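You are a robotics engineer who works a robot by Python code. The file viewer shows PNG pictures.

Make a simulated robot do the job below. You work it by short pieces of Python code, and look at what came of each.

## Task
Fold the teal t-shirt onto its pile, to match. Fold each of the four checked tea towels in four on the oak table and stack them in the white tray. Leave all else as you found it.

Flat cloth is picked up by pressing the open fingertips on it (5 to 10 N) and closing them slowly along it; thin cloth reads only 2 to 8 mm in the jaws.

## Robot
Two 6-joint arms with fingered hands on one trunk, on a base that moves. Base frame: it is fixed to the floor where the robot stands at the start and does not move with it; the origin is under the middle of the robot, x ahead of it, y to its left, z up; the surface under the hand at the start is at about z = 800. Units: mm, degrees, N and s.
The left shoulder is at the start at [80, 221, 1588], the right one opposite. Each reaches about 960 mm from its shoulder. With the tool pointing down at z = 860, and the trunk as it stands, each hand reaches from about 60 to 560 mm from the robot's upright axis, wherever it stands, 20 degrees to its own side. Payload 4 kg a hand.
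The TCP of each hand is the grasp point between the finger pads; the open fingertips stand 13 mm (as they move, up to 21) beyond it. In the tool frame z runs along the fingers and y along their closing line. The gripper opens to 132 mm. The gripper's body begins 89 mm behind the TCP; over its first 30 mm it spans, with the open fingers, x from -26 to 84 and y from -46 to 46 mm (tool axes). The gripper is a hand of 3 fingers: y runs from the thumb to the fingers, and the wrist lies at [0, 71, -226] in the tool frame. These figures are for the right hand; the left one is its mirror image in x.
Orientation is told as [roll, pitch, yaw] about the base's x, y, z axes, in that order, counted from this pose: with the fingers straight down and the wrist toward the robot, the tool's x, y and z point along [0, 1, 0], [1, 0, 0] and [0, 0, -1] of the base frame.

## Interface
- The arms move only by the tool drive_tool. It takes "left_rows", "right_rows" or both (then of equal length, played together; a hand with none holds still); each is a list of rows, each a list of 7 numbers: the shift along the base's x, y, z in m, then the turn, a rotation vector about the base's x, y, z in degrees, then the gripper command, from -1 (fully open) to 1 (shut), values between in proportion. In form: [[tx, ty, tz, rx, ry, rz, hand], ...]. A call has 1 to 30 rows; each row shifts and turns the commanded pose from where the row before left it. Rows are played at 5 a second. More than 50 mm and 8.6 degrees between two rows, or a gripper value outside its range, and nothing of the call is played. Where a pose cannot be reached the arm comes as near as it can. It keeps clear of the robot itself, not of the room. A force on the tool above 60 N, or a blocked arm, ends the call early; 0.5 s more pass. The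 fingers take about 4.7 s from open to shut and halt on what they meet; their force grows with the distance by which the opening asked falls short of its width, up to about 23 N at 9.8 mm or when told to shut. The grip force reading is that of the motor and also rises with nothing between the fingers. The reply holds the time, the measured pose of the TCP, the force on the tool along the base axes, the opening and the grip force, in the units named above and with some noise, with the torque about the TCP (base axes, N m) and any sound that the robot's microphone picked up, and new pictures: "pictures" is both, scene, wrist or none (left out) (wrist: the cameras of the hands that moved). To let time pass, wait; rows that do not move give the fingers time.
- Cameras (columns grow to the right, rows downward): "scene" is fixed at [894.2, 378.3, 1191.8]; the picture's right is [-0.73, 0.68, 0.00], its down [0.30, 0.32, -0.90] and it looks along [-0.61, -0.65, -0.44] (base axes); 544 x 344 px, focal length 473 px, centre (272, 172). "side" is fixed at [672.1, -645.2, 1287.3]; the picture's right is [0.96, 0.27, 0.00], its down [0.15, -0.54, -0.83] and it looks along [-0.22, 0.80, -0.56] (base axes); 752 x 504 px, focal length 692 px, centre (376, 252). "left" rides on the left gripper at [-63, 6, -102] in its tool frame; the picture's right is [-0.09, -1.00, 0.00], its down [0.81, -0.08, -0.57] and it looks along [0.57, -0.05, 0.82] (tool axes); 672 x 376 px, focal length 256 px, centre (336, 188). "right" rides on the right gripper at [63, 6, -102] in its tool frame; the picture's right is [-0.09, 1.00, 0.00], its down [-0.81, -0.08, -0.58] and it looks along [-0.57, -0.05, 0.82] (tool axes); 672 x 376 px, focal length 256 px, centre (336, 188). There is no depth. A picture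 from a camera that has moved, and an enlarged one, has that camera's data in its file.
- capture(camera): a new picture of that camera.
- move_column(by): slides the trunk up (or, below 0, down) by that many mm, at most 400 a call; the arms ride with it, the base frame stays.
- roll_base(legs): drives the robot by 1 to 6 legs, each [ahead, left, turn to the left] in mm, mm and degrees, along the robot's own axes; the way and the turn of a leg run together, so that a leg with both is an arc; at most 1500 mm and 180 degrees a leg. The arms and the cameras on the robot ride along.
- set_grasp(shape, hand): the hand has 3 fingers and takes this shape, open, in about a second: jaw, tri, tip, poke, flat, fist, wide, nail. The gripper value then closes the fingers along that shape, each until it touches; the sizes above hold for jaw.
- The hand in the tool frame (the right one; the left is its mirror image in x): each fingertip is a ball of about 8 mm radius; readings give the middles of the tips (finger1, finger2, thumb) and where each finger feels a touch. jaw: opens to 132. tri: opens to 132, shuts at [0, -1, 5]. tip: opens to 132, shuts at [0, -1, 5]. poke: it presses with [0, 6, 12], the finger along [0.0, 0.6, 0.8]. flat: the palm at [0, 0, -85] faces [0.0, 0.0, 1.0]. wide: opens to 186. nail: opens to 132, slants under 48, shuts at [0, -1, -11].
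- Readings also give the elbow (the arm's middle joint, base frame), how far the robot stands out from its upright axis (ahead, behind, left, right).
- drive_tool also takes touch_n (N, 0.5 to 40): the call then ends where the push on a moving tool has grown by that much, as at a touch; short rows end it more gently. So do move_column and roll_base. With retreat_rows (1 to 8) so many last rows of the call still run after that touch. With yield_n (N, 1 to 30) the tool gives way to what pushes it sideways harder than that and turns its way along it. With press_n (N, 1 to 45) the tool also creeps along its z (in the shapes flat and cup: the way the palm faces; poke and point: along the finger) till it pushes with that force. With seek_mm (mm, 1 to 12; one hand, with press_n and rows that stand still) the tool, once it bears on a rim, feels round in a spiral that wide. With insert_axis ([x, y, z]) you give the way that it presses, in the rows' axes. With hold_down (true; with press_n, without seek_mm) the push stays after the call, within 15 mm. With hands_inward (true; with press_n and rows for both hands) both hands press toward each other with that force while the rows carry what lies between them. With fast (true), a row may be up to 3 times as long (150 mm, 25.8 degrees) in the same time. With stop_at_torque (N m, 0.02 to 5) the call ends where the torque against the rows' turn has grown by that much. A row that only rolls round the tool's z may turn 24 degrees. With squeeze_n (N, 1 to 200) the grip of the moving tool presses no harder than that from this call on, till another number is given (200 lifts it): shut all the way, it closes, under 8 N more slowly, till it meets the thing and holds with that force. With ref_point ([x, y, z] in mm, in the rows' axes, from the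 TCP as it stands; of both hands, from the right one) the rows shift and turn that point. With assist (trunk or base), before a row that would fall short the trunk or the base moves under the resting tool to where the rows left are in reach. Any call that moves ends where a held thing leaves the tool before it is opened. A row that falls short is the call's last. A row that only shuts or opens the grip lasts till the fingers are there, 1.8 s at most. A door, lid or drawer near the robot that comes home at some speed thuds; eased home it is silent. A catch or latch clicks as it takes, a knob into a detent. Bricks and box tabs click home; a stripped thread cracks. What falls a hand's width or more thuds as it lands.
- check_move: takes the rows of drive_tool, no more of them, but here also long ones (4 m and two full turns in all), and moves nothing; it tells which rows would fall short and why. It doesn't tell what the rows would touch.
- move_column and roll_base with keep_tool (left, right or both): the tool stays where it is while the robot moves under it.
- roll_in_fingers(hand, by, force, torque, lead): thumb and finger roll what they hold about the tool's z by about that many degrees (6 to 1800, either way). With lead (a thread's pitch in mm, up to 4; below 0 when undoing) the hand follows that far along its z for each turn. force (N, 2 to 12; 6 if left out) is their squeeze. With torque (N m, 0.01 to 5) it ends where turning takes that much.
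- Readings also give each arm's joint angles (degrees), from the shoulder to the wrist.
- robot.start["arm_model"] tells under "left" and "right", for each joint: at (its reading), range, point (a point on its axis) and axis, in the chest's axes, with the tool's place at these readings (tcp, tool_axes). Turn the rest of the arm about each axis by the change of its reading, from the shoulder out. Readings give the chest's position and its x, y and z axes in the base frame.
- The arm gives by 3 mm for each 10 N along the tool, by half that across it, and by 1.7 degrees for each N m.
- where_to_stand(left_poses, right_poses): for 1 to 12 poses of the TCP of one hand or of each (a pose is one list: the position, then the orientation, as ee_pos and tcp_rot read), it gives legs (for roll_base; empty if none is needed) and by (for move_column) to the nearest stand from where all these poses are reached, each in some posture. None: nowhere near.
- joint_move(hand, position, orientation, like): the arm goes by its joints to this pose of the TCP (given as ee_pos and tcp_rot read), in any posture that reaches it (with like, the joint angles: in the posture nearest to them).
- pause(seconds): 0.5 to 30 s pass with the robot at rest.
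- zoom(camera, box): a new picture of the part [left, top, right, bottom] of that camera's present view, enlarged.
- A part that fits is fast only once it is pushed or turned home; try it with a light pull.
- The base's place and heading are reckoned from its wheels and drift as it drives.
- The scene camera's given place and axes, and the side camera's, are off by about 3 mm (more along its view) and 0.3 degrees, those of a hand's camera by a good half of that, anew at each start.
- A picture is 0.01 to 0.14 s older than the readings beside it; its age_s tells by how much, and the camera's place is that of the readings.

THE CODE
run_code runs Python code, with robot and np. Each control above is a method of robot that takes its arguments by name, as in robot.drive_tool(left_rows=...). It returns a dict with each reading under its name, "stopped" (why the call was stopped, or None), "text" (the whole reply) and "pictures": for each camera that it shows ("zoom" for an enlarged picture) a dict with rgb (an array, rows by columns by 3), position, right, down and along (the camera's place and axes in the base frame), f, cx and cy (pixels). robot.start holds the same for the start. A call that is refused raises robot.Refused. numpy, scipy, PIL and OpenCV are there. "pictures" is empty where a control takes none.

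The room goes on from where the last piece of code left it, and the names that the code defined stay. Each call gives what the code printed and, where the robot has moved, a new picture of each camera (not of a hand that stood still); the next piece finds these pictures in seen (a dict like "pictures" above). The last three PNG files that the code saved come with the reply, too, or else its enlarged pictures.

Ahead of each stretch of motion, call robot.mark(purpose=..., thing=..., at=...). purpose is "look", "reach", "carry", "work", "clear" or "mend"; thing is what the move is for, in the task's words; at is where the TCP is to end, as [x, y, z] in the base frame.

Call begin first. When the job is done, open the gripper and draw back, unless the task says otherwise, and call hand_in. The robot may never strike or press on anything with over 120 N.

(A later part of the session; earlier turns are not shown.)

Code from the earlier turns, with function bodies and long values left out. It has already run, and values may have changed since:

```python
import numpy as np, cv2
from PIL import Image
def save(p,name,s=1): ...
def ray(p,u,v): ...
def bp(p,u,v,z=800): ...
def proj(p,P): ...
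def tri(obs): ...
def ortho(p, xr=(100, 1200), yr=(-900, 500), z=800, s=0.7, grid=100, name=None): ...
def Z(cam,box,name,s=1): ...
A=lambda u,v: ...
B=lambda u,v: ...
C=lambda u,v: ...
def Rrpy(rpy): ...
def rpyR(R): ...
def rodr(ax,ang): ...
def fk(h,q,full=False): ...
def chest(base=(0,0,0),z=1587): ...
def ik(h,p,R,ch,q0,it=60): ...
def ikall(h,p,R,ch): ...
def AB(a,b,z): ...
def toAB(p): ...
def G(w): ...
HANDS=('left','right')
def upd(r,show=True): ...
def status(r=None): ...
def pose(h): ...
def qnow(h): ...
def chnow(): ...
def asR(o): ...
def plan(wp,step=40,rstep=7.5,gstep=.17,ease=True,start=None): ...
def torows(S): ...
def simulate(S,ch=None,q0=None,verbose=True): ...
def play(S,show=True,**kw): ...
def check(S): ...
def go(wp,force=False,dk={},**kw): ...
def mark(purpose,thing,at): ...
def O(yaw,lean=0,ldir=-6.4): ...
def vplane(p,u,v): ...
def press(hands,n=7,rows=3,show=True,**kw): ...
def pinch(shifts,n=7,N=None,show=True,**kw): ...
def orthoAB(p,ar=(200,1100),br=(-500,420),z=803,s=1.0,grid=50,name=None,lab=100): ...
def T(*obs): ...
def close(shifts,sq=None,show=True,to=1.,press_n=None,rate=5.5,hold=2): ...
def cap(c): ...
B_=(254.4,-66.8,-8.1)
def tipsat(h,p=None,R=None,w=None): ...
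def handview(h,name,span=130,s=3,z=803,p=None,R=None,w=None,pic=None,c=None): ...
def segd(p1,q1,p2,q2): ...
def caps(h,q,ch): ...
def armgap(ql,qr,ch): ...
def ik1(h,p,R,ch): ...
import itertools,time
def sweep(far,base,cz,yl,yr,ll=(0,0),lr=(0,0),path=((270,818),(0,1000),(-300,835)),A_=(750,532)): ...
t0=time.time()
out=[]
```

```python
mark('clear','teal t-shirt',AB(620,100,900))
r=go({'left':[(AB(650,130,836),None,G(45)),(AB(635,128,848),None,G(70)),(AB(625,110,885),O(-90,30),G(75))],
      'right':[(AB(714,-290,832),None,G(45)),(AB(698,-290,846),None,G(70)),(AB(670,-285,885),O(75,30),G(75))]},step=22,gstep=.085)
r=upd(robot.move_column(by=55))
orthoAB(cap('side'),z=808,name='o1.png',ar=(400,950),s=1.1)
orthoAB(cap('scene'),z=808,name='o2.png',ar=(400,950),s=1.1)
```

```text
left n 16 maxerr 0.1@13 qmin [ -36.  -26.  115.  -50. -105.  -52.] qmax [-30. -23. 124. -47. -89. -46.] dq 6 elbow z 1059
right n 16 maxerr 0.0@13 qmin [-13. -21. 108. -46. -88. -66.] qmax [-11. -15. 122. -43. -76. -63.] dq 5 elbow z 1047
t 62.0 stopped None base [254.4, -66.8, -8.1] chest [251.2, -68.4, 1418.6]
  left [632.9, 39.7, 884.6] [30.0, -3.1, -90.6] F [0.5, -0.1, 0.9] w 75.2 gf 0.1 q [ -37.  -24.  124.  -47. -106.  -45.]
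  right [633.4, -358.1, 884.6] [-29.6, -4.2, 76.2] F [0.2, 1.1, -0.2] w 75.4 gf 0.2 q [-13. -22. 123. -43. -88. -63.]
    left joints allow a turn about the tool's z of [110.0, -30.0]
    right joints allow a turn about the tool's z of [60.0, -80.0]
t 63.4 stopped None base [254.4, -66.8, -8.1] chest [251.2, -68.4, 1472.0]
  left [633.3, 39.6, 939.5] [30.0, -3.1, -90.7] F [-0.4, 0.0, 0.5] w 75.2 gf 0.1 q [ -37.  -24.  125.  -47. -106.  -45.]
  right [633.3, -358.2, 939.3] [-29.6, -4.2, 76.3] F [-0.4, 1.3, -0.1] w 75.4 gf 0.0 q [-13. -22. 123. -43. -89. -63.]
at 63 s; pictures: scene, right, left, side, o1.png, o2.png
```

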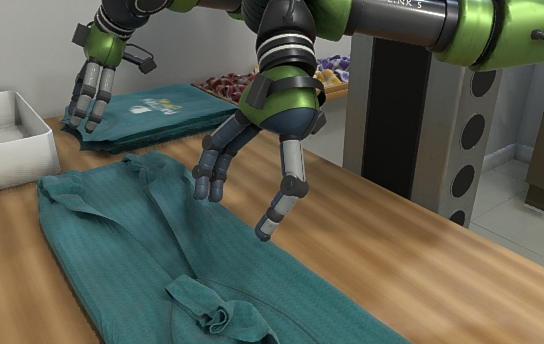

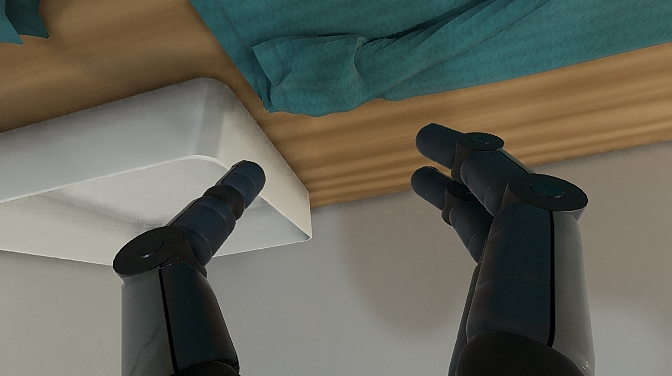

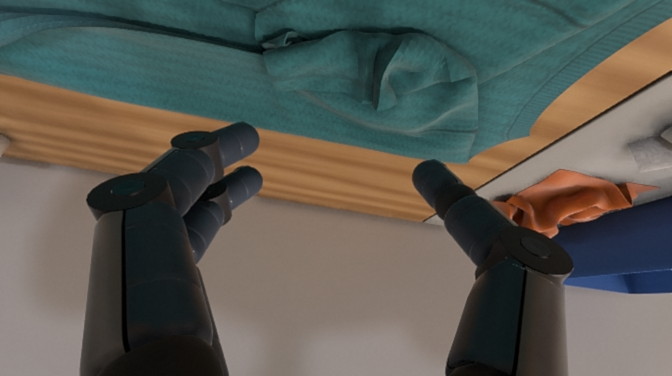

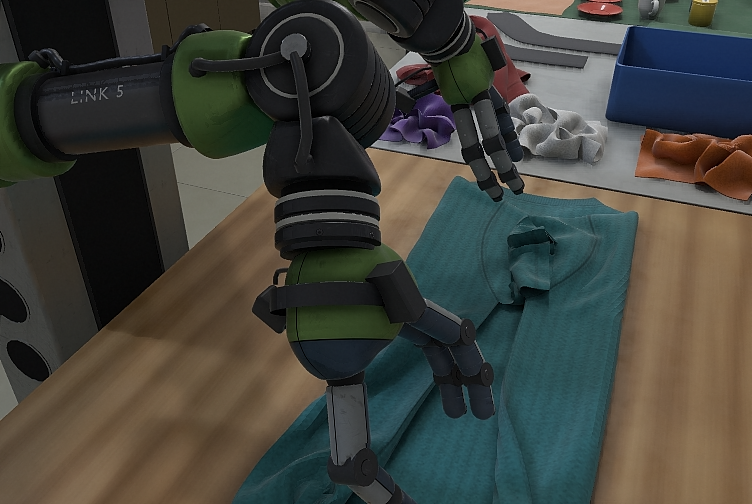

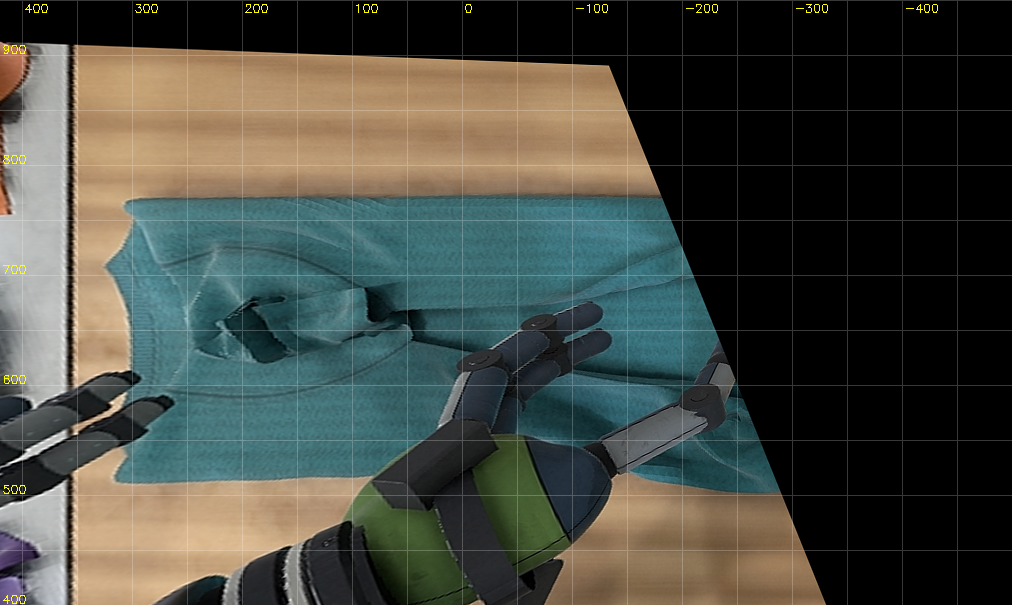

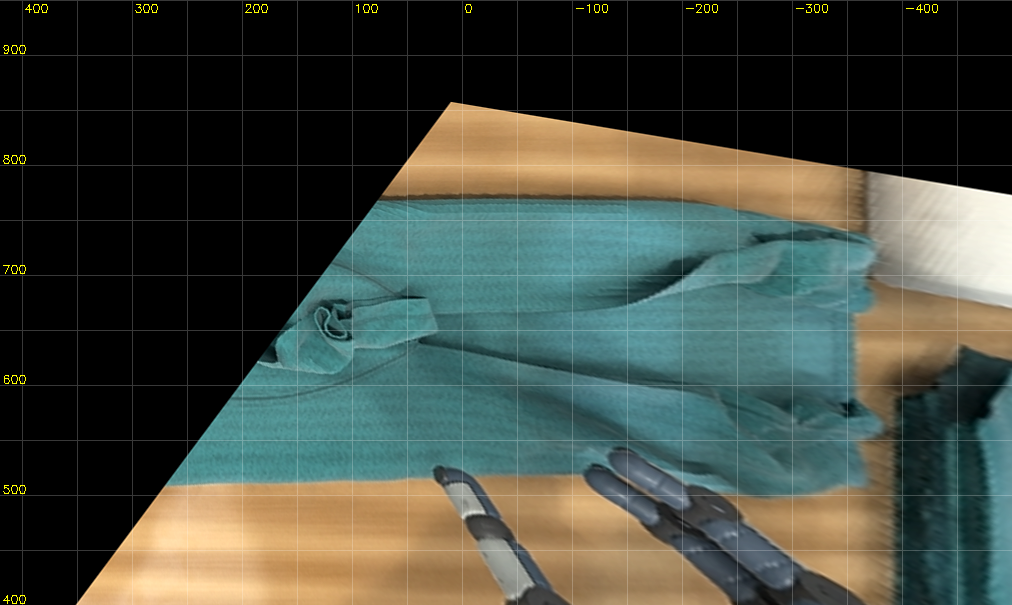

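```python
a=Z('scene',[140,255,300,344],'z1.png',1.8); b=Z('side',[470,195,650,316],'z2.png',1.3); c=Z('scene',[25,135,215,255],'z3.png',1.8); l=Z('left',[240,0,500,146],'z0.png',1.5)
```

```text
at 63 s; pictures: z2.png, z3.png, z0.png
```

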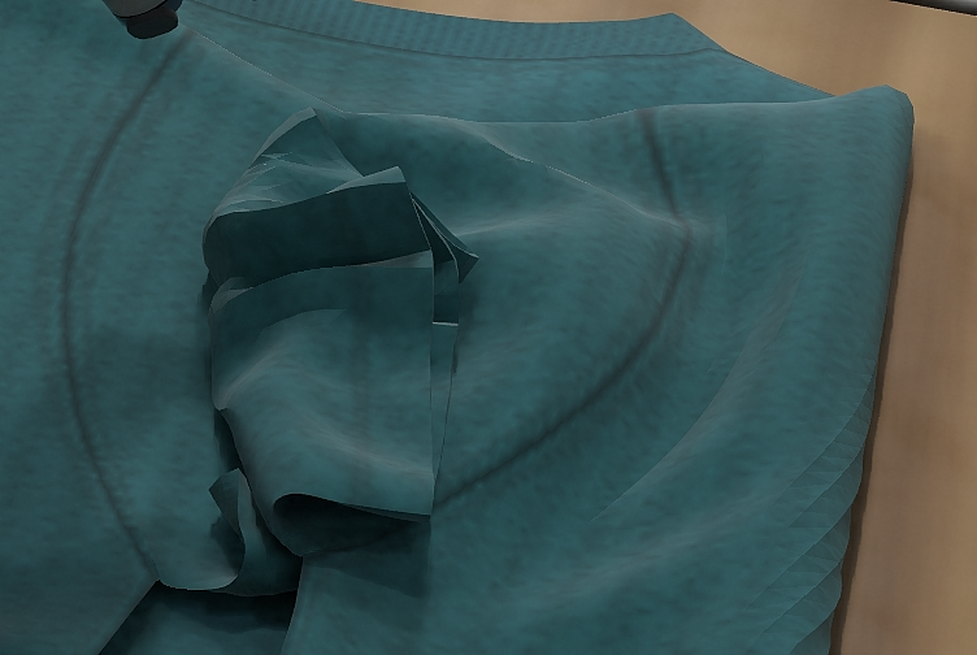

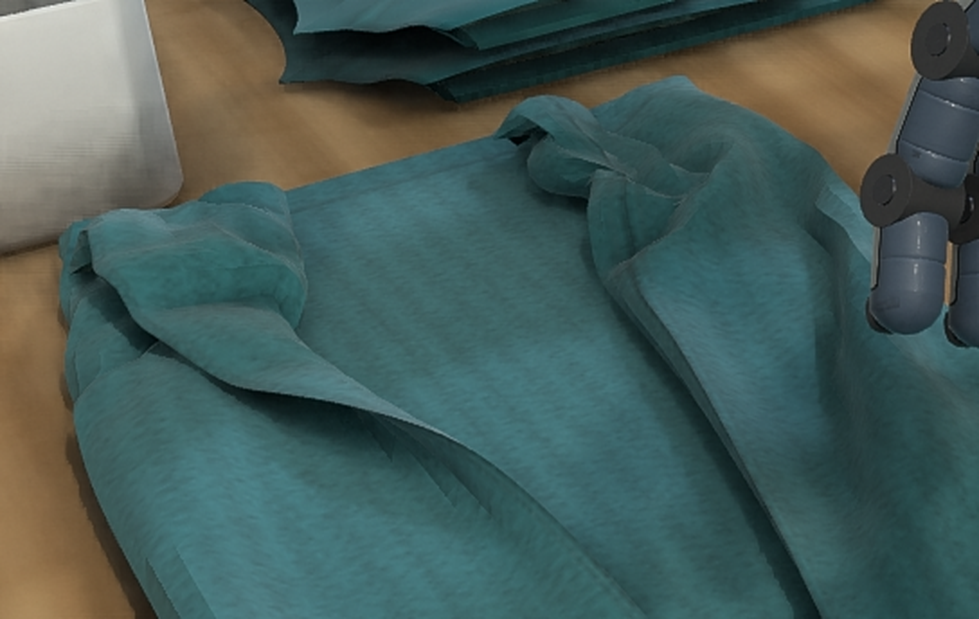

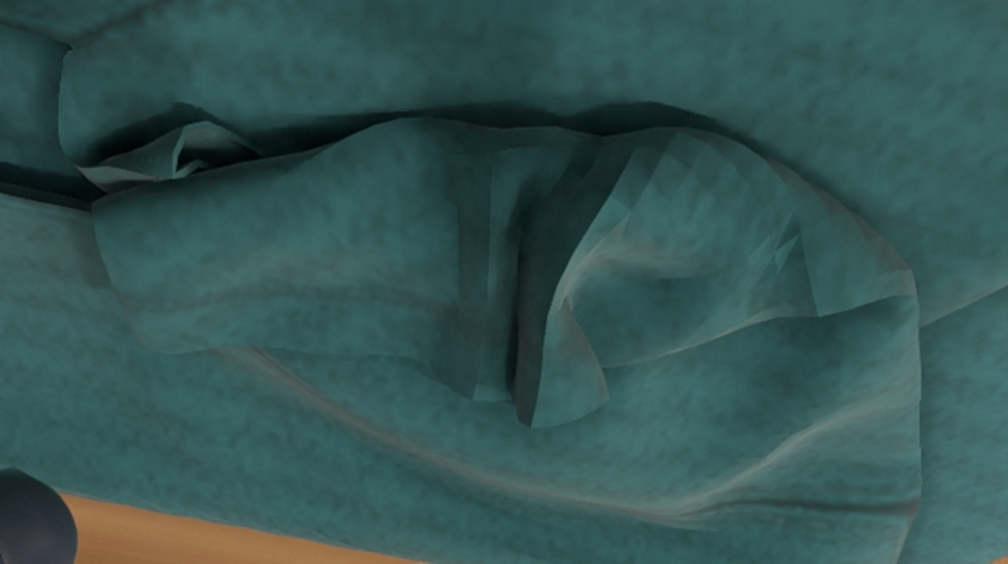

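```python
print('cuff low corner',T((b,430/1.3,519/1.3),(l,165/1.5,352/1.5)))
print('ridge',T((b,401/1.3,167/1.3),(l,532/1.5,428/1.5)))
print('ridge2',T((b,432/1.3,252/1.3),(l,472/1.5,401/1.5)))
print('tip',T((b,479/1.3,258/1.3),(l,608/1.5,398/1.5)))
print('sh',T((b,315/1.3,108/1.3),(l,912/1.5,272/1.5)))
print('pit',T((b,303/1.3,556/1.3),(l,92/1.5,205/1.5)))
print('near pit',T((b,158/1.3,580/1.3),(l,68/1.5,47/1.5)))
R=seen['right']
print('hem far',T((c,92/1.8,218/1.8),(R,272,85)),T((c,280/1.8,187/1.8),(R,253,48)))
a=Z('scene',[140,255,300,344],'z1.png',1.8)
```

```text
cuff low corner (array([692.8,  63. , 829. ]), [(10.5, -7.3), (-3.6, -10.0)])
ridge (array([665.6, 141.7, 858.3]), [(0.6, -0.4), (-0.1, -0.6)])
ridge2 (array([675.8, 131.6, 844.9]), [(0.1, 0.1), (0.1, 0.0)])
tip (array([683.8, 164.7, 826.1]), [(3.2, -3.0), (-0.8, -3.6)])
sh (array([636.6, 206.6, 829.4]), [(-1.6, 1.7), (0.4, 2.6)])
pit (array([668.7,  48. , 821.1]), [(1.1, -0.4), (-0.3, -1.1)])
near pit (array([642.4,  42.9, 811.6]), [(5.9, -2.3), (-2.5, -7.1)])
hem far (array([ 723.6, -342.4,  816.1]), [(11.9, 7.4), (-0.8, 9.4)]) (array([ 672.4, -332.3,  822.7]), [(-3.1, -1.7), (0.2, -3.2)])
at 63 s; pictures: z1.png
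```

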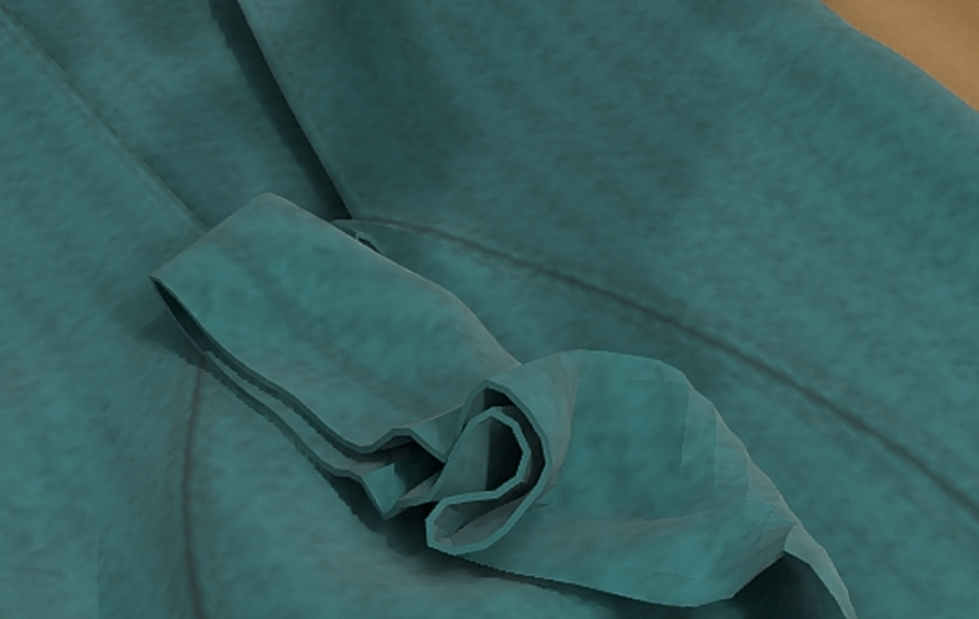

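```python
def simulate(S,ch=None,q0=None,verbose=True):
    ch=ch or chnow(); res={}; good=True; QQ={}
    for h,l in S.items():
        q=qnow(h) if not q0 else q0[h]; es=[];Q=[];ez=[]
        for p,R,g in l:
            q,e=ik(h,p,R,ch,q); es.append(e);Q.append(q); ez.append((ch[0]+ch[1]@fk(h,q,True)[2][2])[2])
        Q=np.array(Q); res[h]=Q[-1]; good&=max(es)<4; QQ[h]=Q
        if verbose: print(h,'n',len(l)-1,'maxerr %.1f@%d'%(max(es),np.argmax(es)),'qmin',Q.min(0).round(),'qmax',Q.max(0).round(),'dq %.0f'%(abs(np.diff(Q,axis=0)).max() if len(Q)>1 else 0),'elbow z %.0f'%min(ez))
    n=len(Q)
    for h in HANDS:
        if h not in QQ: QQ[h]=[qnow(h) if not q0 else q0[h]]*n; res[h]=QQ[h][0]
    g=[armgap(QQ['left'][i],QQ['right'][i],ch) for i in range(n)]
    if verbose: print('  arm gap %.0f@%d'%(min(g),np.argmin(g)))
    return good and min(g)>5,res
wp={'left':[(AB(700,106,890),O(-96.4,15),G(55)),(AB(712,105,838),O(-96.4,5),G(50)),(AB(640,107,837),O(-96.4,5),None),(AB(555,112,833),O(-96.4,5),None),(AB(545,100,890),O(-80,15),None)],
    'right':[(AB(635,-288,935),O(45,32),None),(AB(610,-292,925),O(20,32),None),(AB(585,-296,915),O(-5,32),None),(AB(560,-300,905),O(-35,28),None),(AB(550,-300,895),O(-55,20),None)]}
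S_=plan(wp,step=24); ok,_=simulate(S_); check(S_)
if ok:
    mark('work','teal t-shirt',AB(555,112,833)); play(S_)
    a=Z('scene',[140,225,340,344],'z1.png',1.8)
```

```text
left n 19 maxerr 7.7@19 qmin [ -39.  -26.   91.  -47. -115.  -70.] qmax [ -21.   -0.  124.  -32. -100.  -37.] dq 7 elbow z 1095
right n 19 maxerr 1.6@19 qmin [ -13.  -29.  123.  -43. -115.  -64.] qmax [ 24. -21. 128.  25. -89.  25.] dq 6 elbow z 1109
  arm gap 117@2
left hand would fall short: row 19 (row 19: joint 5 at its end (1 is at the shoulder); short by 15.0 mm and 3.0 degrees; the last pose is in reach with the trunk moved by 50.0 mm; with assist the robot looks for a place from which the rows are in reach)
right hand would fall short: row 15, 16, 17, 18, 19 (row 15: the arm would meet the robot's body; short by 6.0 mm and 7.0 degrees; the last pose is in reach with the trunk moved by 100.0 mm; with assist the robot looks for a place from which the rows are in reach)
left fingertips at the last pose, as now bent (base frame): [[551.0, -8.0, 885.0], [573.0, -4.0, 891.0], [546.0, 84.0, 883.0]]
right fingertips at the last pose, as now bent (base frame): [[549.0, -388.0, 904.0], [530.0, -402.0, 897.0], [491.0, -321.0, 881.0]]
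at 63 s; pictures: scene, side
```

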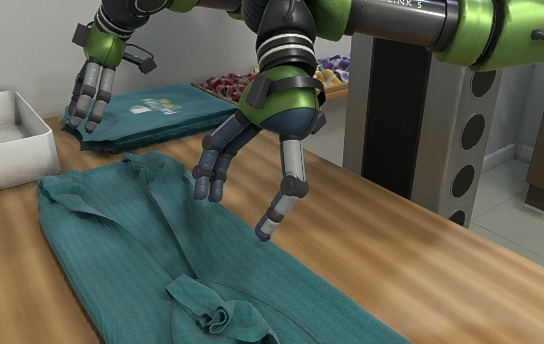

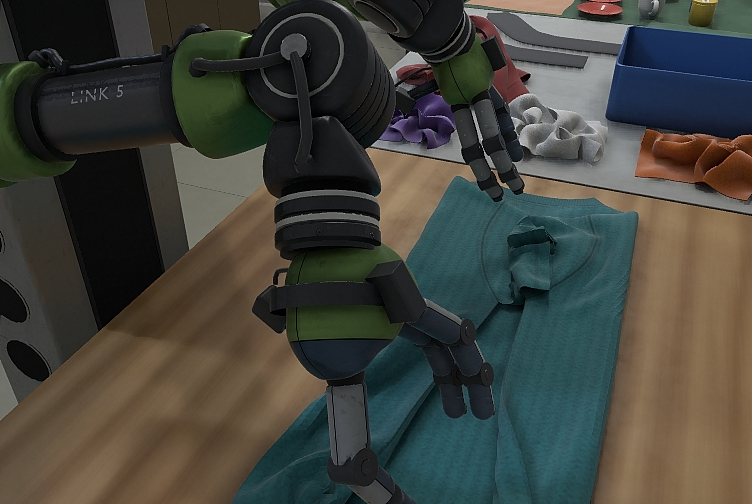

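```python
def check(S,quiet=False):
    n=len(next(iter(S.values())))-1; idx=sorted(set(np.round(np.linspace(0,n,min(n,30)+1)).astype(int)))
    rows={h:torows([l[i] for i in idx]) for h,l in S.items()}
    r=robot.check_move(**{h+'_rows':v for h,v in rows.items()})
    t='\n'.join(x for x in r['text'].split('\n') if 'fingertips' not in x)
    if not quiet: print(t)
    return 'every row is in reach' in t
wpA={'left':[(AB(700,106,890),O(-96.4,15),G(55)),(AB(712,105,838),O(-96.4,5),G(50)),(AB(640,107,837),O(-96.4,5),None),(AB(555,112,833),O(-96.4,5),None),(AB(560,95,880),O(-85,25),None)],
    'right':[(AB(660,-288,935),O(45,32),None),(AB(655,-292,925),O(20,32),None),(AB(650,-296,915),O(-5,32),None),(AB(635,-300,905),O(-40,30),None),(AB(600,-300,890),O(-70,20),None)]}
wpB={'left':[(AB(660,-20,900),O(-20,32),G(60)),(AB(720,-170,890),O(45,18),G(70)),(AB(712,-297,860),O(83.6,0),None)],
    'right':[(AB(570,-300,875),O(-88,10),None),(AB(555,-300,865),O(-96.4,0),None),(AB(550,-300,860),O(-96.4,0),None)]}
wpC={'left':[(AB(712,-297,816),None,None),(AB(720,-170,960),None,None),(AB(735,-20,1030),O(83.6,-8,83.6),None),(AB(735,225,860),O(83.6,-20,83.6),None)],
    'right':[(AB(550,-300,816),None,None),(AB(550,-170,960),O(-96.4,12,83.6),None),(AB(550,-20,1030),O(-96.4,25,83.6),None),(AB(550,225,860),O(-96.4,40,83.6),None)]}
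cat=lambda *w:{h:sum([x[h] for x in w],[]) for h in w[0]}
for w in (wpA,cat(wpA,wpB),cat(wpA,wpB,wpC)):
    S_=plan(w,step=30); simulate(S_); check(S_)
```

```text
left n 21 maxerr 0.2@16 qmin [ -47.  -27.   90.  -47. -110.  -70.] qmax [ -21.   -0.  124.  -36. -100.  -29.] dq 7 elbow z 1095
right n 21 maxerr 0.2@21 qmin [ -13.  -21.  118.  -43. -112.  -64.] qmax [ 22. -17. 123.  34. -89.  41.] dq 6 elbow z 1103
  arm gap 117@2
every row is in reach
left n 44 maxerr 4.9@26 qmin [ -46.  -27.   54.  -47. -115.  -70.] qmax [-21.  29. 124.  32. -56. 126.] dq 8 elbow z 1095
right n 44 maxerr 0.2@1 qmin [ -13.  -22.  113.  -43. -112.  -64.] qmax [ 25. -17. 123.  38. -89.  72.] dq 6 elbow z 1103
  arm gap 29@44
left hand would fall short: row 17, 18, 19 (row 17: joint 5 at its end (1 is at the shoulder); short by 30.0 mm and 11.0 degrees; another posture of the arm reaches the last pose; with assist the robot looks for a place from which the rows are in reach)
left n 68 maxerr 5.0@26 qmin [ -46.  -27.   42.  -47. -115.  -70.] qmax [ 27.  32. 124.  59. -48. 129.] dq 11 elbow z 1095
right n 68 maxerr 0.2@1 qmin [ -54.  -24.   78.  -43. -112.  -64.] qmax [ 25.   0. 134.  90. -37. 122.] dq 11 elbow z 1095
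  arm gap 26@43
left hand would fall short: row 11, 12 (row 11: joint 5 at its end (1 is at the shoulder); short by 20.0 mm and 7.0 degrees; another posture of the arm reaches the last pose; with assist the robot looks for a place from which the rows are in reach)
at 63 s; pictures: scene, side
```

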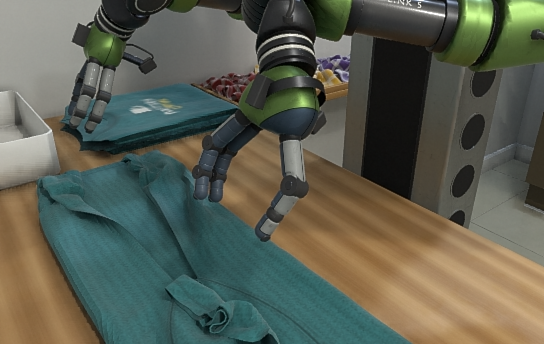

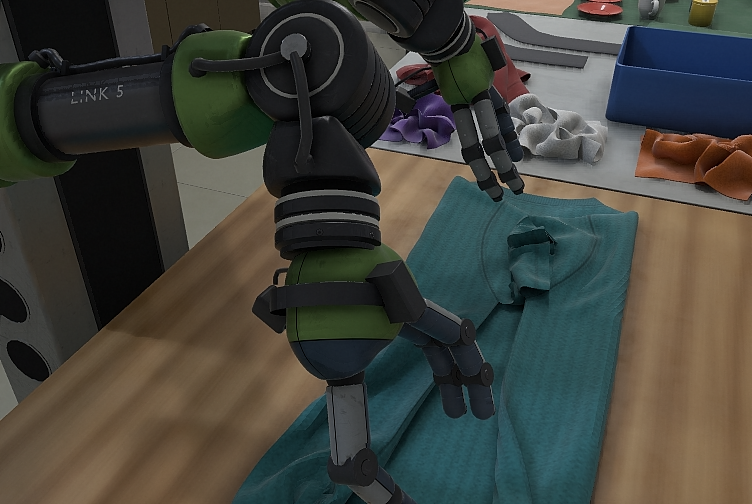

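```python
def go(wp,force=False,dk={},q=False,**kw):
    S=plan(wp,**kw); ok,_=simulate(S,verbose=not q); ok2=check(S,quiet=True)
    if not(ok and ok2) and not force:
        print('NOT PLAYED'); 
        if q: simulate(S)
        check(S); return None
    return play(S,**dk)
mark('work','teal t-shirt',AB(555,112,833)); r=go(wpA,step=24)
a=Z('scene',[140,225,340,344],'z1.png',1.8)
```

```text
left n 21 maxerr 0.2@16 qmin [ -47.  -27.   90.  -47. -110.  -70.] qmax [ -21.   -0.  124.  -36. -100.  -29.] dq 7 elbow z 1095
right n 21 maxerr 0.2@21 qmin [ -13.  -21.  118.  -43. -112.  -64.] qmax [ 22. -17. 123.  34. -89.  41.] dq 6 elbow z 1103
  arm gap 117@2
t 68.2 stopped None base [254.4, -66.8, -8.1] chest [251.1, -68.4, 1472.0]
  left [566.9, 32.2, 880.3] [24.6, -4.5, -86.0] F [0.0, -0.8, 0.7] w 50.0 gf 0.0 q [ -47.  -27.  119.  -38. -111.  -28.]
  right [563.1, -364.6, 890.5] [17.9, -8.8, -71.2] F [0.4, 1.2, 0.5] w 75.4 gf 0.1 q [  22.  -21.  118.   34. -110.   41.]
    left joints allow a turn about the tool's z of [120.0, -210.0]
    right joints allow a turn about the tool's z of [20.0, -10.0]
at 68 s; pictures: scene, right, left, side, z1.png
```

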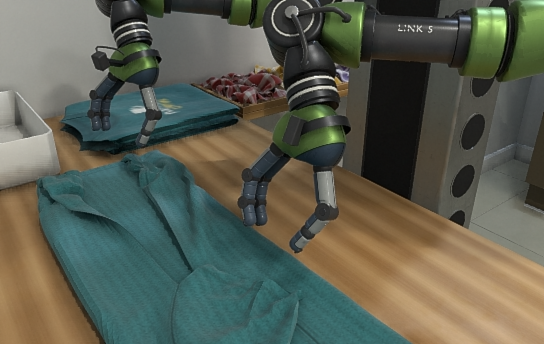

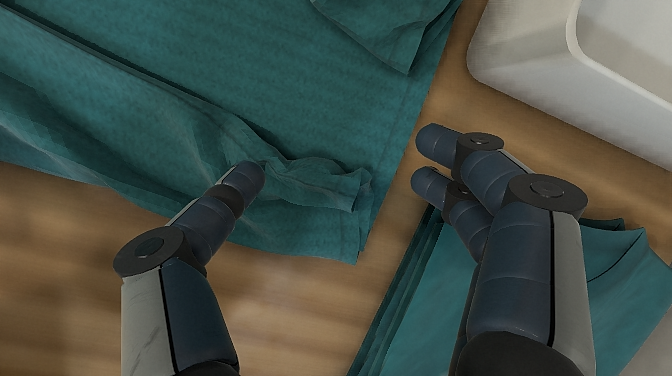

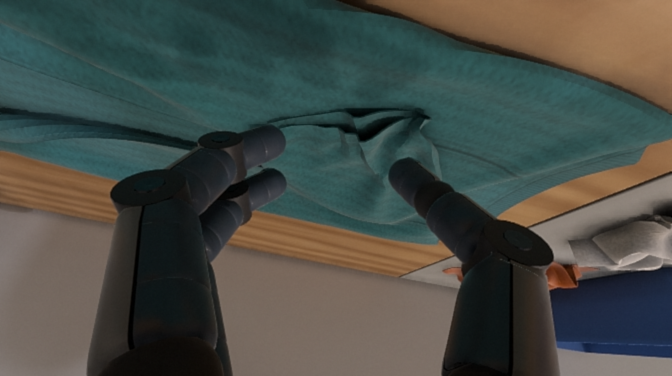

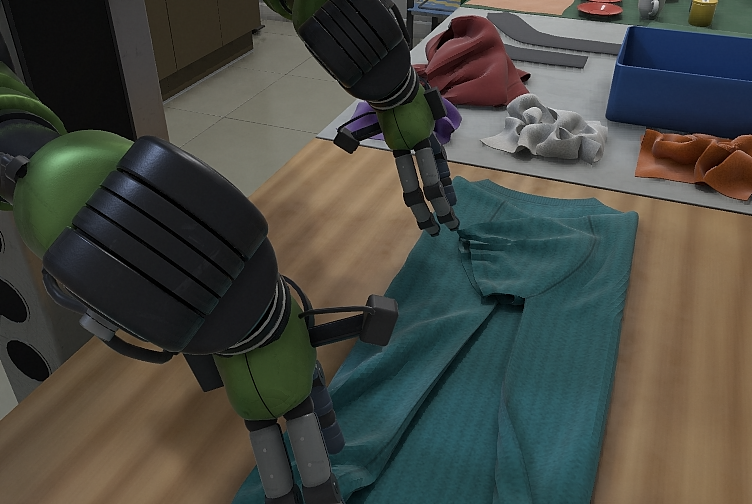

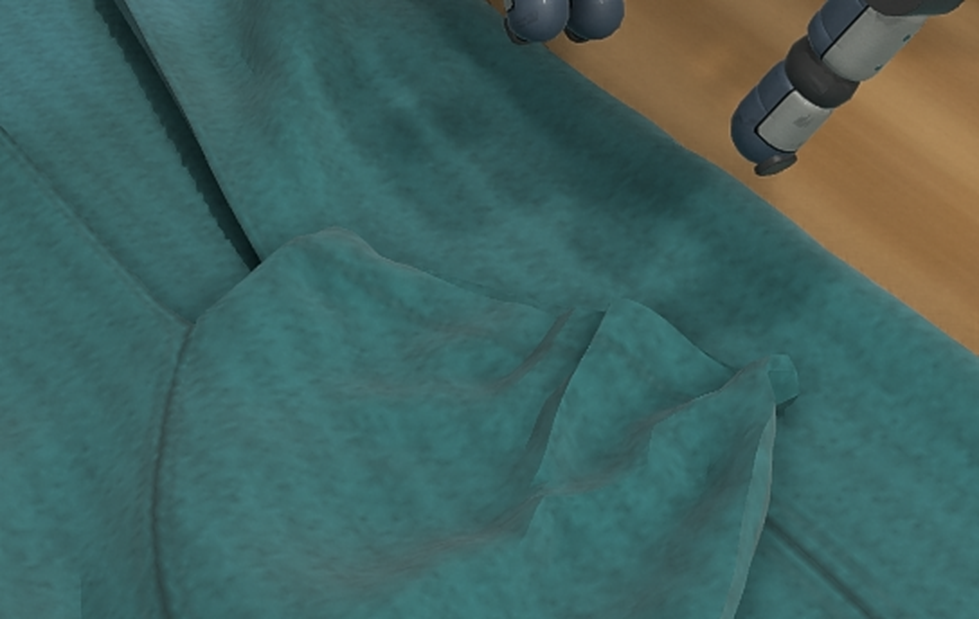

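```python
wpB={'left':[(AB(630,10,890),O(-50,38,-20),G(60)),(AB(690,-100,895),O(0,32,-25),G(66)),(AB(720,-210,890),O(50,14,-30),G(70)),(AB(714,-299,865),O(83.6,0),None)],
    'right':[(AB(575,-300,880),O(-82,14),None),(AB(560,-300,872),O(-92,6),None),(AB(548,-300,868),O(-96.4,0),G(70)),(AB(542,-300,865),O(-96.4,0),None)]}
mark('reach','teal t-shirt',AB(714,-299,818)); r=go(wpB,step=35)
Image.fromarray(np.hstack([handview('left',None,span=130,s=2.4,z=815),handview('right',None,span=130,s=2.4,z=815)])).save('o2.png')
```

```text
left n 26 maxerr 0.0@0 qmin [ -47.  -27.   55.  -38. -111.  -29.] qmax [-36.  29. 118.  36. -57. 126.] dq 7 elbow z 1095
right n 26 maxerr 0.1@2 qmin [  22.  -23.  115.   34. -110.   41.] qmax [  25.  -21.  118.   38. -108.   72.] dq 2 elbow z 1108
  arm gap 38@25
t 74.6 stopped None base [254.4, -66.8, -8.1] chest [252.2, -70.2, 1472.0]
  left [677.0, -377.4, 864.8] [-0.1, -0.1, 83.5] F [0.0, -0.2, 0.0] w 68.8 gf 0.0 q [-46.  28.  56.  31. -57. 127.]
  right [505.4, -358.4, 865.4] [0.0, -0.1, -96.6] F [0.1, 0.0, -0.2] w 70.0 gf 0.1 q [  25.  -22.  116.   37. -109.   71.]
    left joints allow a turn about the tool's z of [50.0, -30.0]
    right joints allow a turn about the tool's z of [0.0, -10.0]
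at 75 s; pictures: scene, right, left, side, o2.png
```

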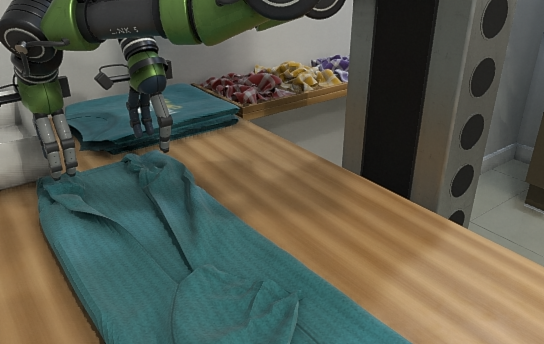

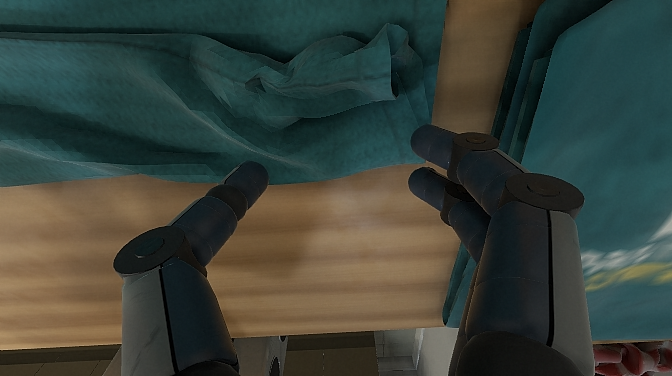

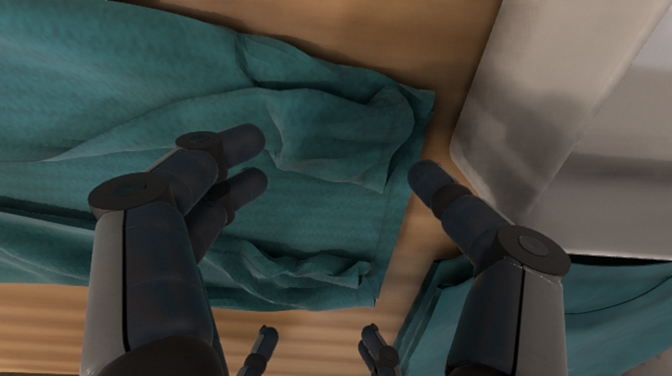

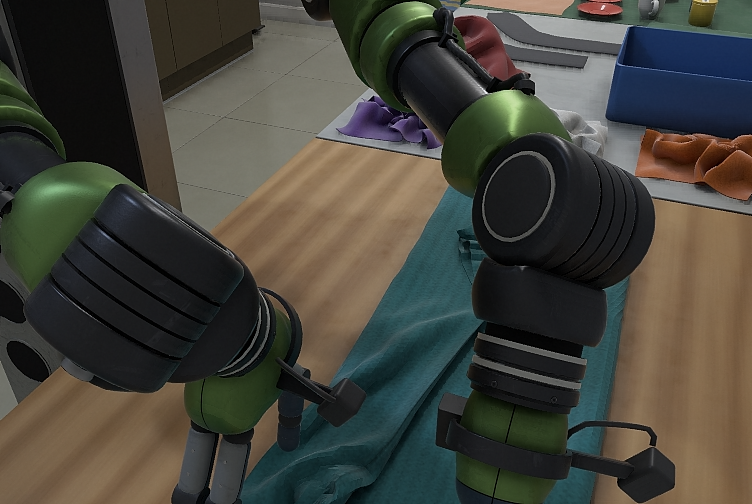

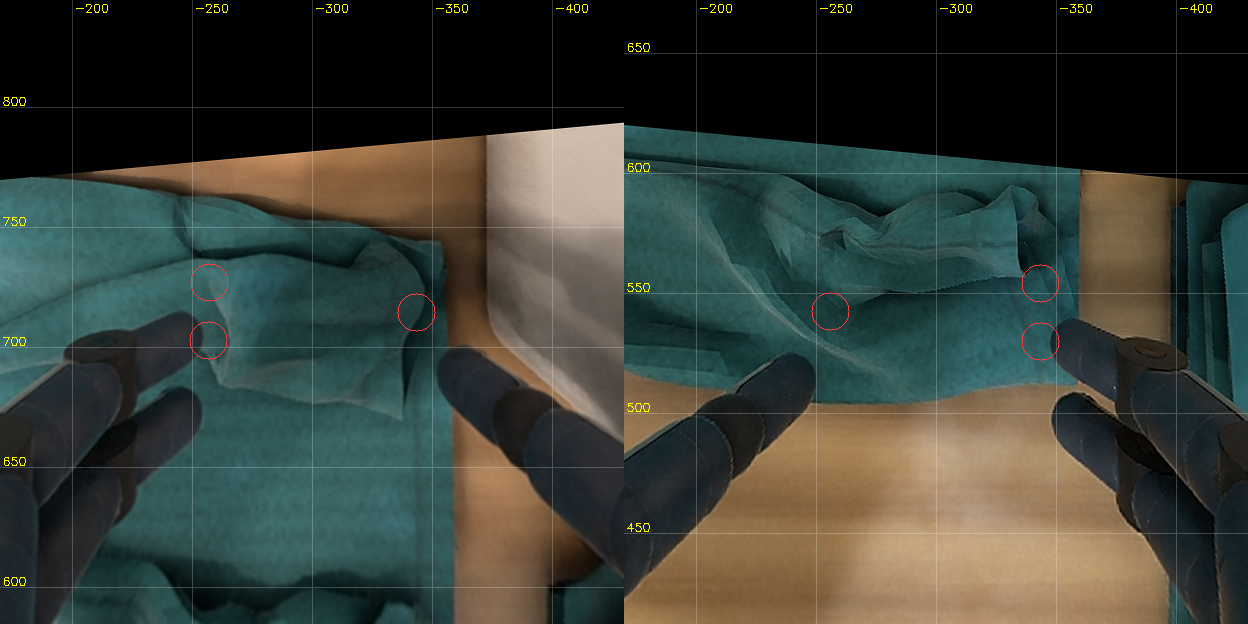

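```python
go({'left':[(AB(716,-300,828),None,None)],'right':[(AB(540,-301,826),None,None)]},step=20,dk=dict(show=False),q=True)
press(HANDS,8,rows=5)
mark('work','teal t-shirt',AB(716,-272,816))
r=close({'left':AB(0,28,0),'right':AB(0,28,0)},sq=13,press_n=8)
c=Z('scene',[10,110,200,230],'z3.png',1.8)
```

```text
t 77.1 stopped None base [254.4, -66.8, -8.1] chest [251.3, -69.5, 1472.2]
  left [678.1, -377.9, 820.5] [-0.2, -0.4, 84.0] F [0.6, -0.8, 5.9] w 69.8 gf 0.1 q [-46.  32.  42.  35. -48. 121.]
  right [503.1, -359.5, 818.2] [0.0, -0.1, -96.7] F [-0.7, 0.4, 6.8] w 70.0 gf 0.0 q [  26.  -22.  107.   36. -103.   66.]
    left_mean force [0.39, -0.48, 2.95]
    right_mean force [-0.3, 0.24, 2.84]
    left joints allow a turn about the tool's z of [20.0, -30.0]
    right joints allow a turn about the tool's z of [10.0, -20.0]
t 80.5 stopped None base [254.4, -66.8, -8.1] chest [250.8, -69.9, 1472.0]
  left [680.9, -352.6, 817.8] [-0.2, -0.1, 84.0] F [-1.2, -2.3, 7.4] w 20.0 gf 12.8 q [-44.  28.  50.  35. -51. 120.]
  right [506.0, -332.6, 816.1] [0.0, -0.2, -96.7] F [-1.2, -2.7, 7.4] w 18.4 gf 13.1 q [ 19. -23. 108.  37. -99.  70.]
    left_mean force [-0.75, -2.48, 7.68]
    right_mean force [-0.71, -2.63, 7.8]
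    left joints allow a turn about the tool's z of [40.0, -30.0]
    right joints allow a turn about the tool's z of [0.0, -30.0]
  tips left [[-11.9, 13.7, 2.6], [12.2, 13.9, 3.2], [0.6, -13.3, 0.9]]
  tips right [[13.0, 14.3, 3.1], [-11.8, 12.9, 3.0], [0.3, -10.2, -0.4]]
at 81 s; pictures: scene, right, left, side, z3.png
```

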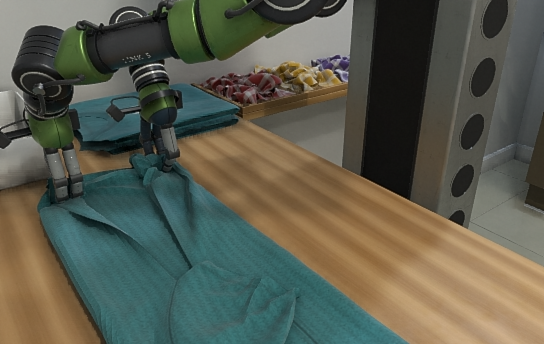

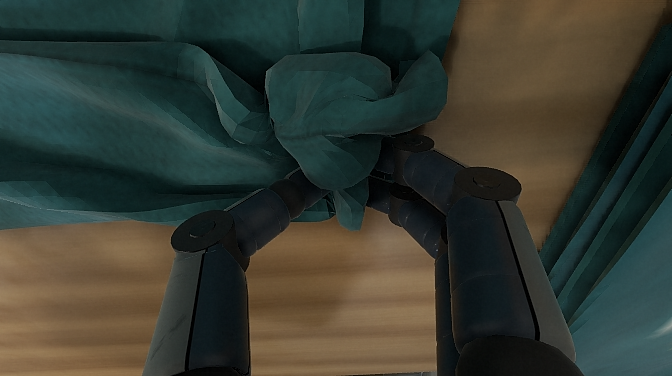

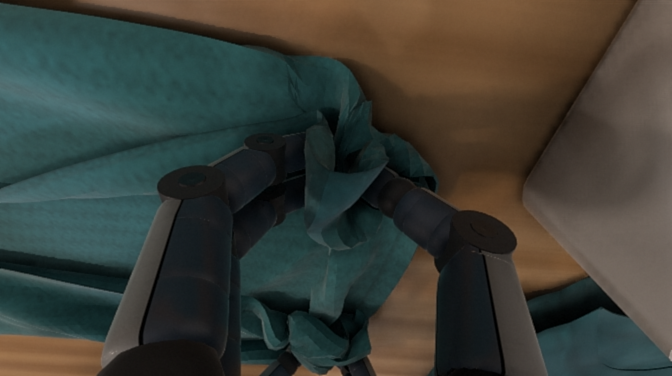

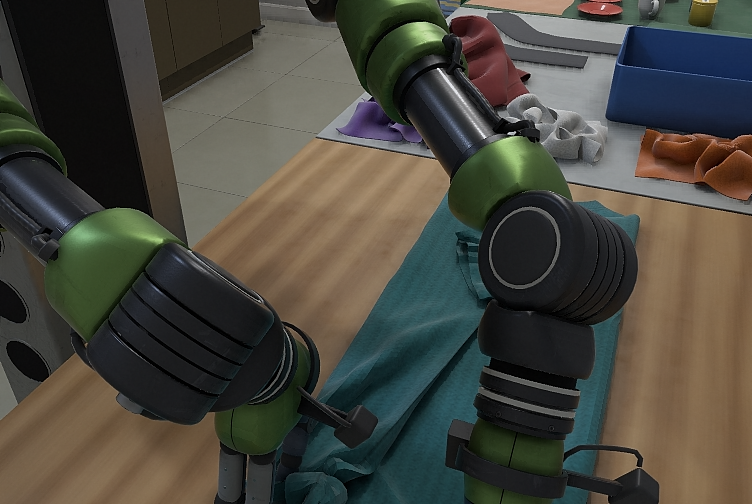

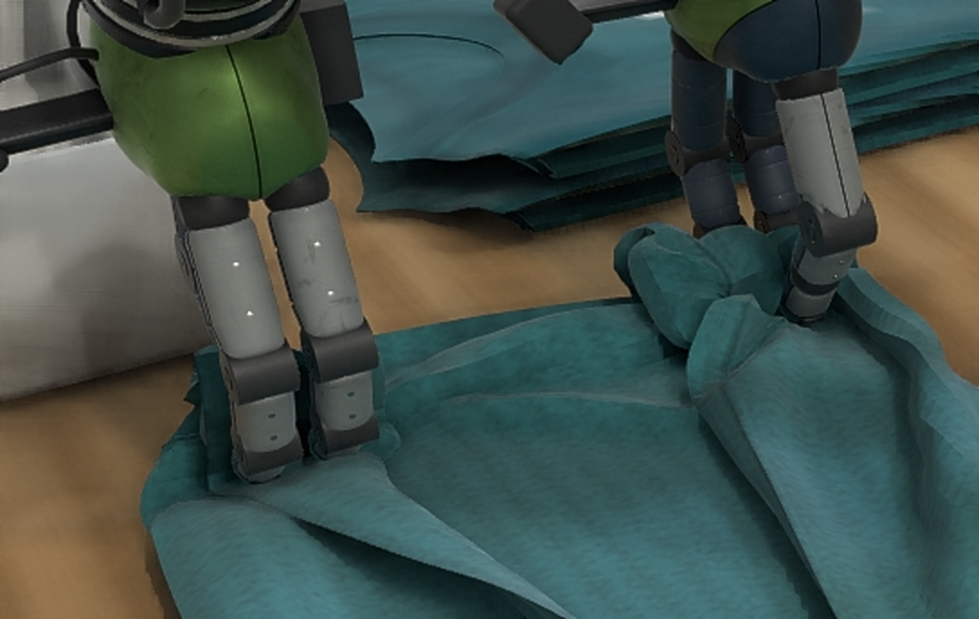

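```python
mark('work','teal t-shirt',AB(720,205,845))
r=go({'left':[(AB(717,-225,880),None,None),(AB(719,-135,970),O(83.6,-3,83.6),None),(AB(720,-30,1015),O(83.6,-6,83.6),None),(AB(721,80,975),O(83.6,-10,83.6),None),(AB(722,150,900),O(83.6,-12,83.6),None)],
    'right':[(AB(540,-225,880),O(-96.4,5,83.6),None),(AB(540,-135,970),O(-96.4,16,83.6),None),(AB(541,-30,1015),O(-96.4,28,83.6),None),(AB(542,80,975),O(-96.4,38,83.6),None),(AB(543,150,900),O(-96.4,42,83.6),None)]},step=32)
orthoAB(cap('side'),z=810,name='o1.png',ar=(400,950),s=1.1)
orthoAB(cap('scene'),z=810,name='o2.png',ar=(400,950),s=1.1)
```

```text
left n 18 maxerr 0.1@0 qmin [ -44.    1.   48.   31. -105.   88.] qmax [ 15.  28. 113.  53. -51. 127.] dq 10 elbow z 1098
right n 18 maxerr 0.0@17 qmin [ -46.  -26.   94.   37. -102.   71.] qmax [ 19. -11. 132.  85. -45. 113.] dq 7 elbow z 1097
  arm gap 42@0
NOT PLAYED
right hand would fall short: row 1, 2, 3, 4, 5, 6, 7, 8, 9, 10, 11, 12, 13, 14, 15, 16, 17, 18 (row 1: the arm would meet the robot's body; short by 14.0 mm and 1.0 degrees; the last pose is in reach with the trunk moved by 50.0 mm; with assist the robot looks for a place from which the rows are in reach)
at 81 s; pictures: scene, side, o1.png, o2.png
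```

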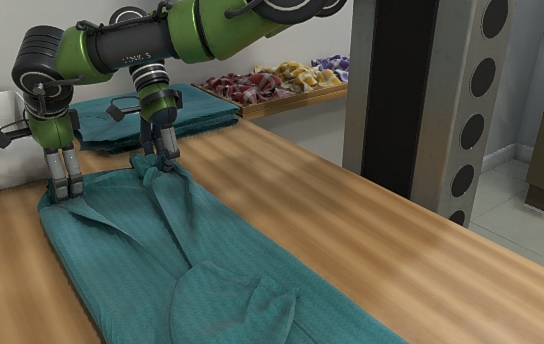

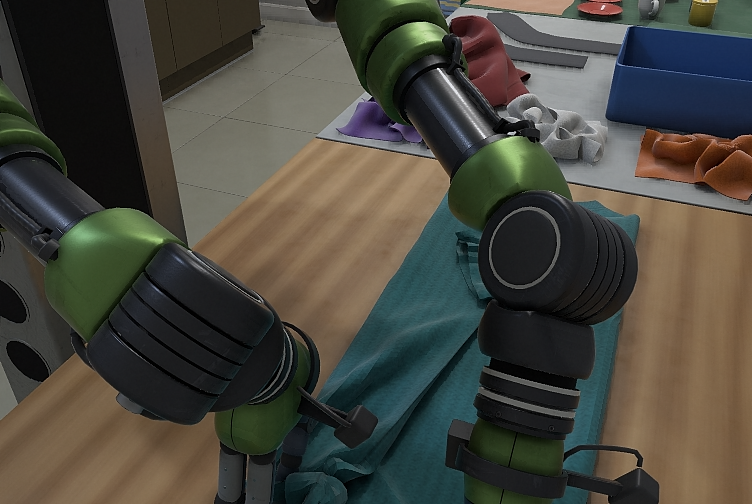

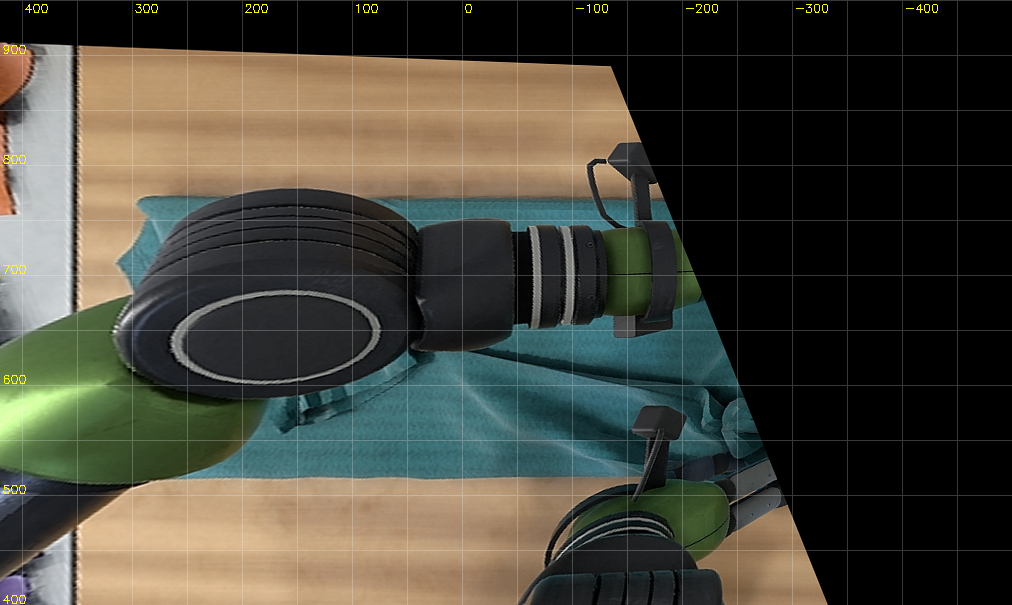

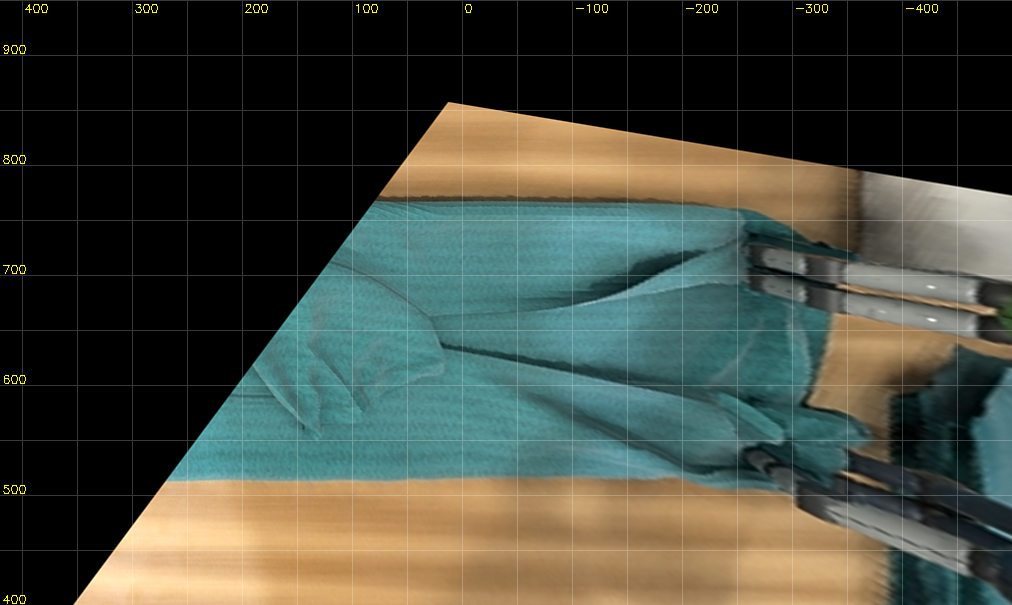

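```python
def O2(yaw,la=0,lb=0):
    """fingers lean by la toward +a and lb toward +b"""
    l=np.hypot(la,lb); return O(yaw,l,-6.4+np.degrees(np.arctan2(lb,la)))
def foldwp(da,la,lbs):
    return {'left':[(AB(717+da,-235,868),None,None),(AB(719+da,-135,965),O2(83.6,0,-3),None),(AB(720+da,-35,1008),O2(83.6,0,-6),None),(AB(721+da/2,70,975),O2(83.6,0,-10),None),(AB(722,140,900),O2(83.6,0,-12),None)],
    'right':[(AB(540+da,-235,868),O2(-96.4,la,lbs[0]),None),(AB(540+da,-135,965),O2(-96.4,la,lbs[1]),None),(AB(541+da,-35,1008),O2(-96.4,la,lbs[2]),None),(AB(542+da/2,70,975),O2(-96.4,la/2,lbs[3]),None),(AB(543,140,900),O2(-96.4,0,lbs[4]),None)]}
for da,la,lbs in [(0,0,(0,8,25,38,42)),(8,0,(0,8,25,38,42)),(0,-5,(0,10,25,38,42)),(6,-5,(0,10,25,38,42))]:
    S_=plan(foldwp(da,la,lbs),step=32); print(da,la); simulate(S_); check(S_)
```

```text
0 0
left n 18 maxerr 0.1@0 qmin [ -44.    1.   48.   32. -104.   89.] qmax [ 13.  28. 112.  53. -51. 126.] dq 10 elbow z 1098
right n 18 maxerr 0.0@17 qmin [-45. -26.  95.  37. -99.  71.] qmax [ 19. -12. 133.  85. -47. 114.] dq 7 elbow z 1097
  arm gap 42@0
right hand would fall short: row 1, 2, 3, 4, 5, 6, 7, 8, 9, 10, 11, 12, 13, 14, 15, 16, 17, 18 (row 1: the arm would meet the robot's body; short by 15.0 mm and 0.0 degrees; the last pose is in reach with the trunk moved by 50.0 mm; with assist the robot looks for a place from which the rows are in reach)
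8 0
left n 18 maxerr 0.1@0 qmin [ -44.    1.   48.   32. -104.   89.] qmax [ 13.  28. 111.  53. -51. 126.] dq 9 elbow z 1098
right n 18 maxerr 0.0@17 qmin [ -45.  -25.   95.   37. -100.   71.] qmax [ 19. -12. 132.  85. -47. 114.] dq 7 elbow z 1097
  arm gap 42@0
right hand would fall short: row 1, 2, 3, 4, 5, 6, 7, 8, 9, 10, 11, 12, 13, 14, 15, 16, 17, 18 (row 1: the arm would meet the robot's body; short by 14.0 mm and 0.0 degrees; the last pose is in reach with the trunk moved by 50.0 mm; with assist the robot looks for a place from which the rows are in reach)
0 -5
left n 18 maxerr 0.1@0 qmin [ -44.    1.   48.   32. -104.   89.] qmax [ 13.  28. 112.  53. -51. 126.] dq 10 elbow z 1098
right n 18 maxerr 0.0@17 qmin [ -45.  -23.   95.   37. -104.   71.] qmax [ 19. -12. 130.  85. -47. 118.] dq 8 elbow z 1097
  arm gap 36@3
right hand would fall short: row 1 (row 1: the arm would meet the robot's body; short by 13.0 mm and 1.0 degrees; the last pose is in reach with the trunk moved by 50.0 mm; with assist the robot looks for a place from which the rows are in reach)
6 -5
left n 18 maxerr 0.1@0 qmin [ -44.    1.   48.   32. -104.   89.] qmax [ 13.  28. 111.  53. -51. 126.] dq 9 elbow z 1098
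right n 18 maxerr 0.0@17 qmin [ -45.  -23.   95.   37. -104.   71.] qmax [ 19. -12. 130.  85. -47. 118.] dq 8 elbow z 1097
  arm gap 36@3
every row is in reach
at 81 s; pictures: scene, side
```

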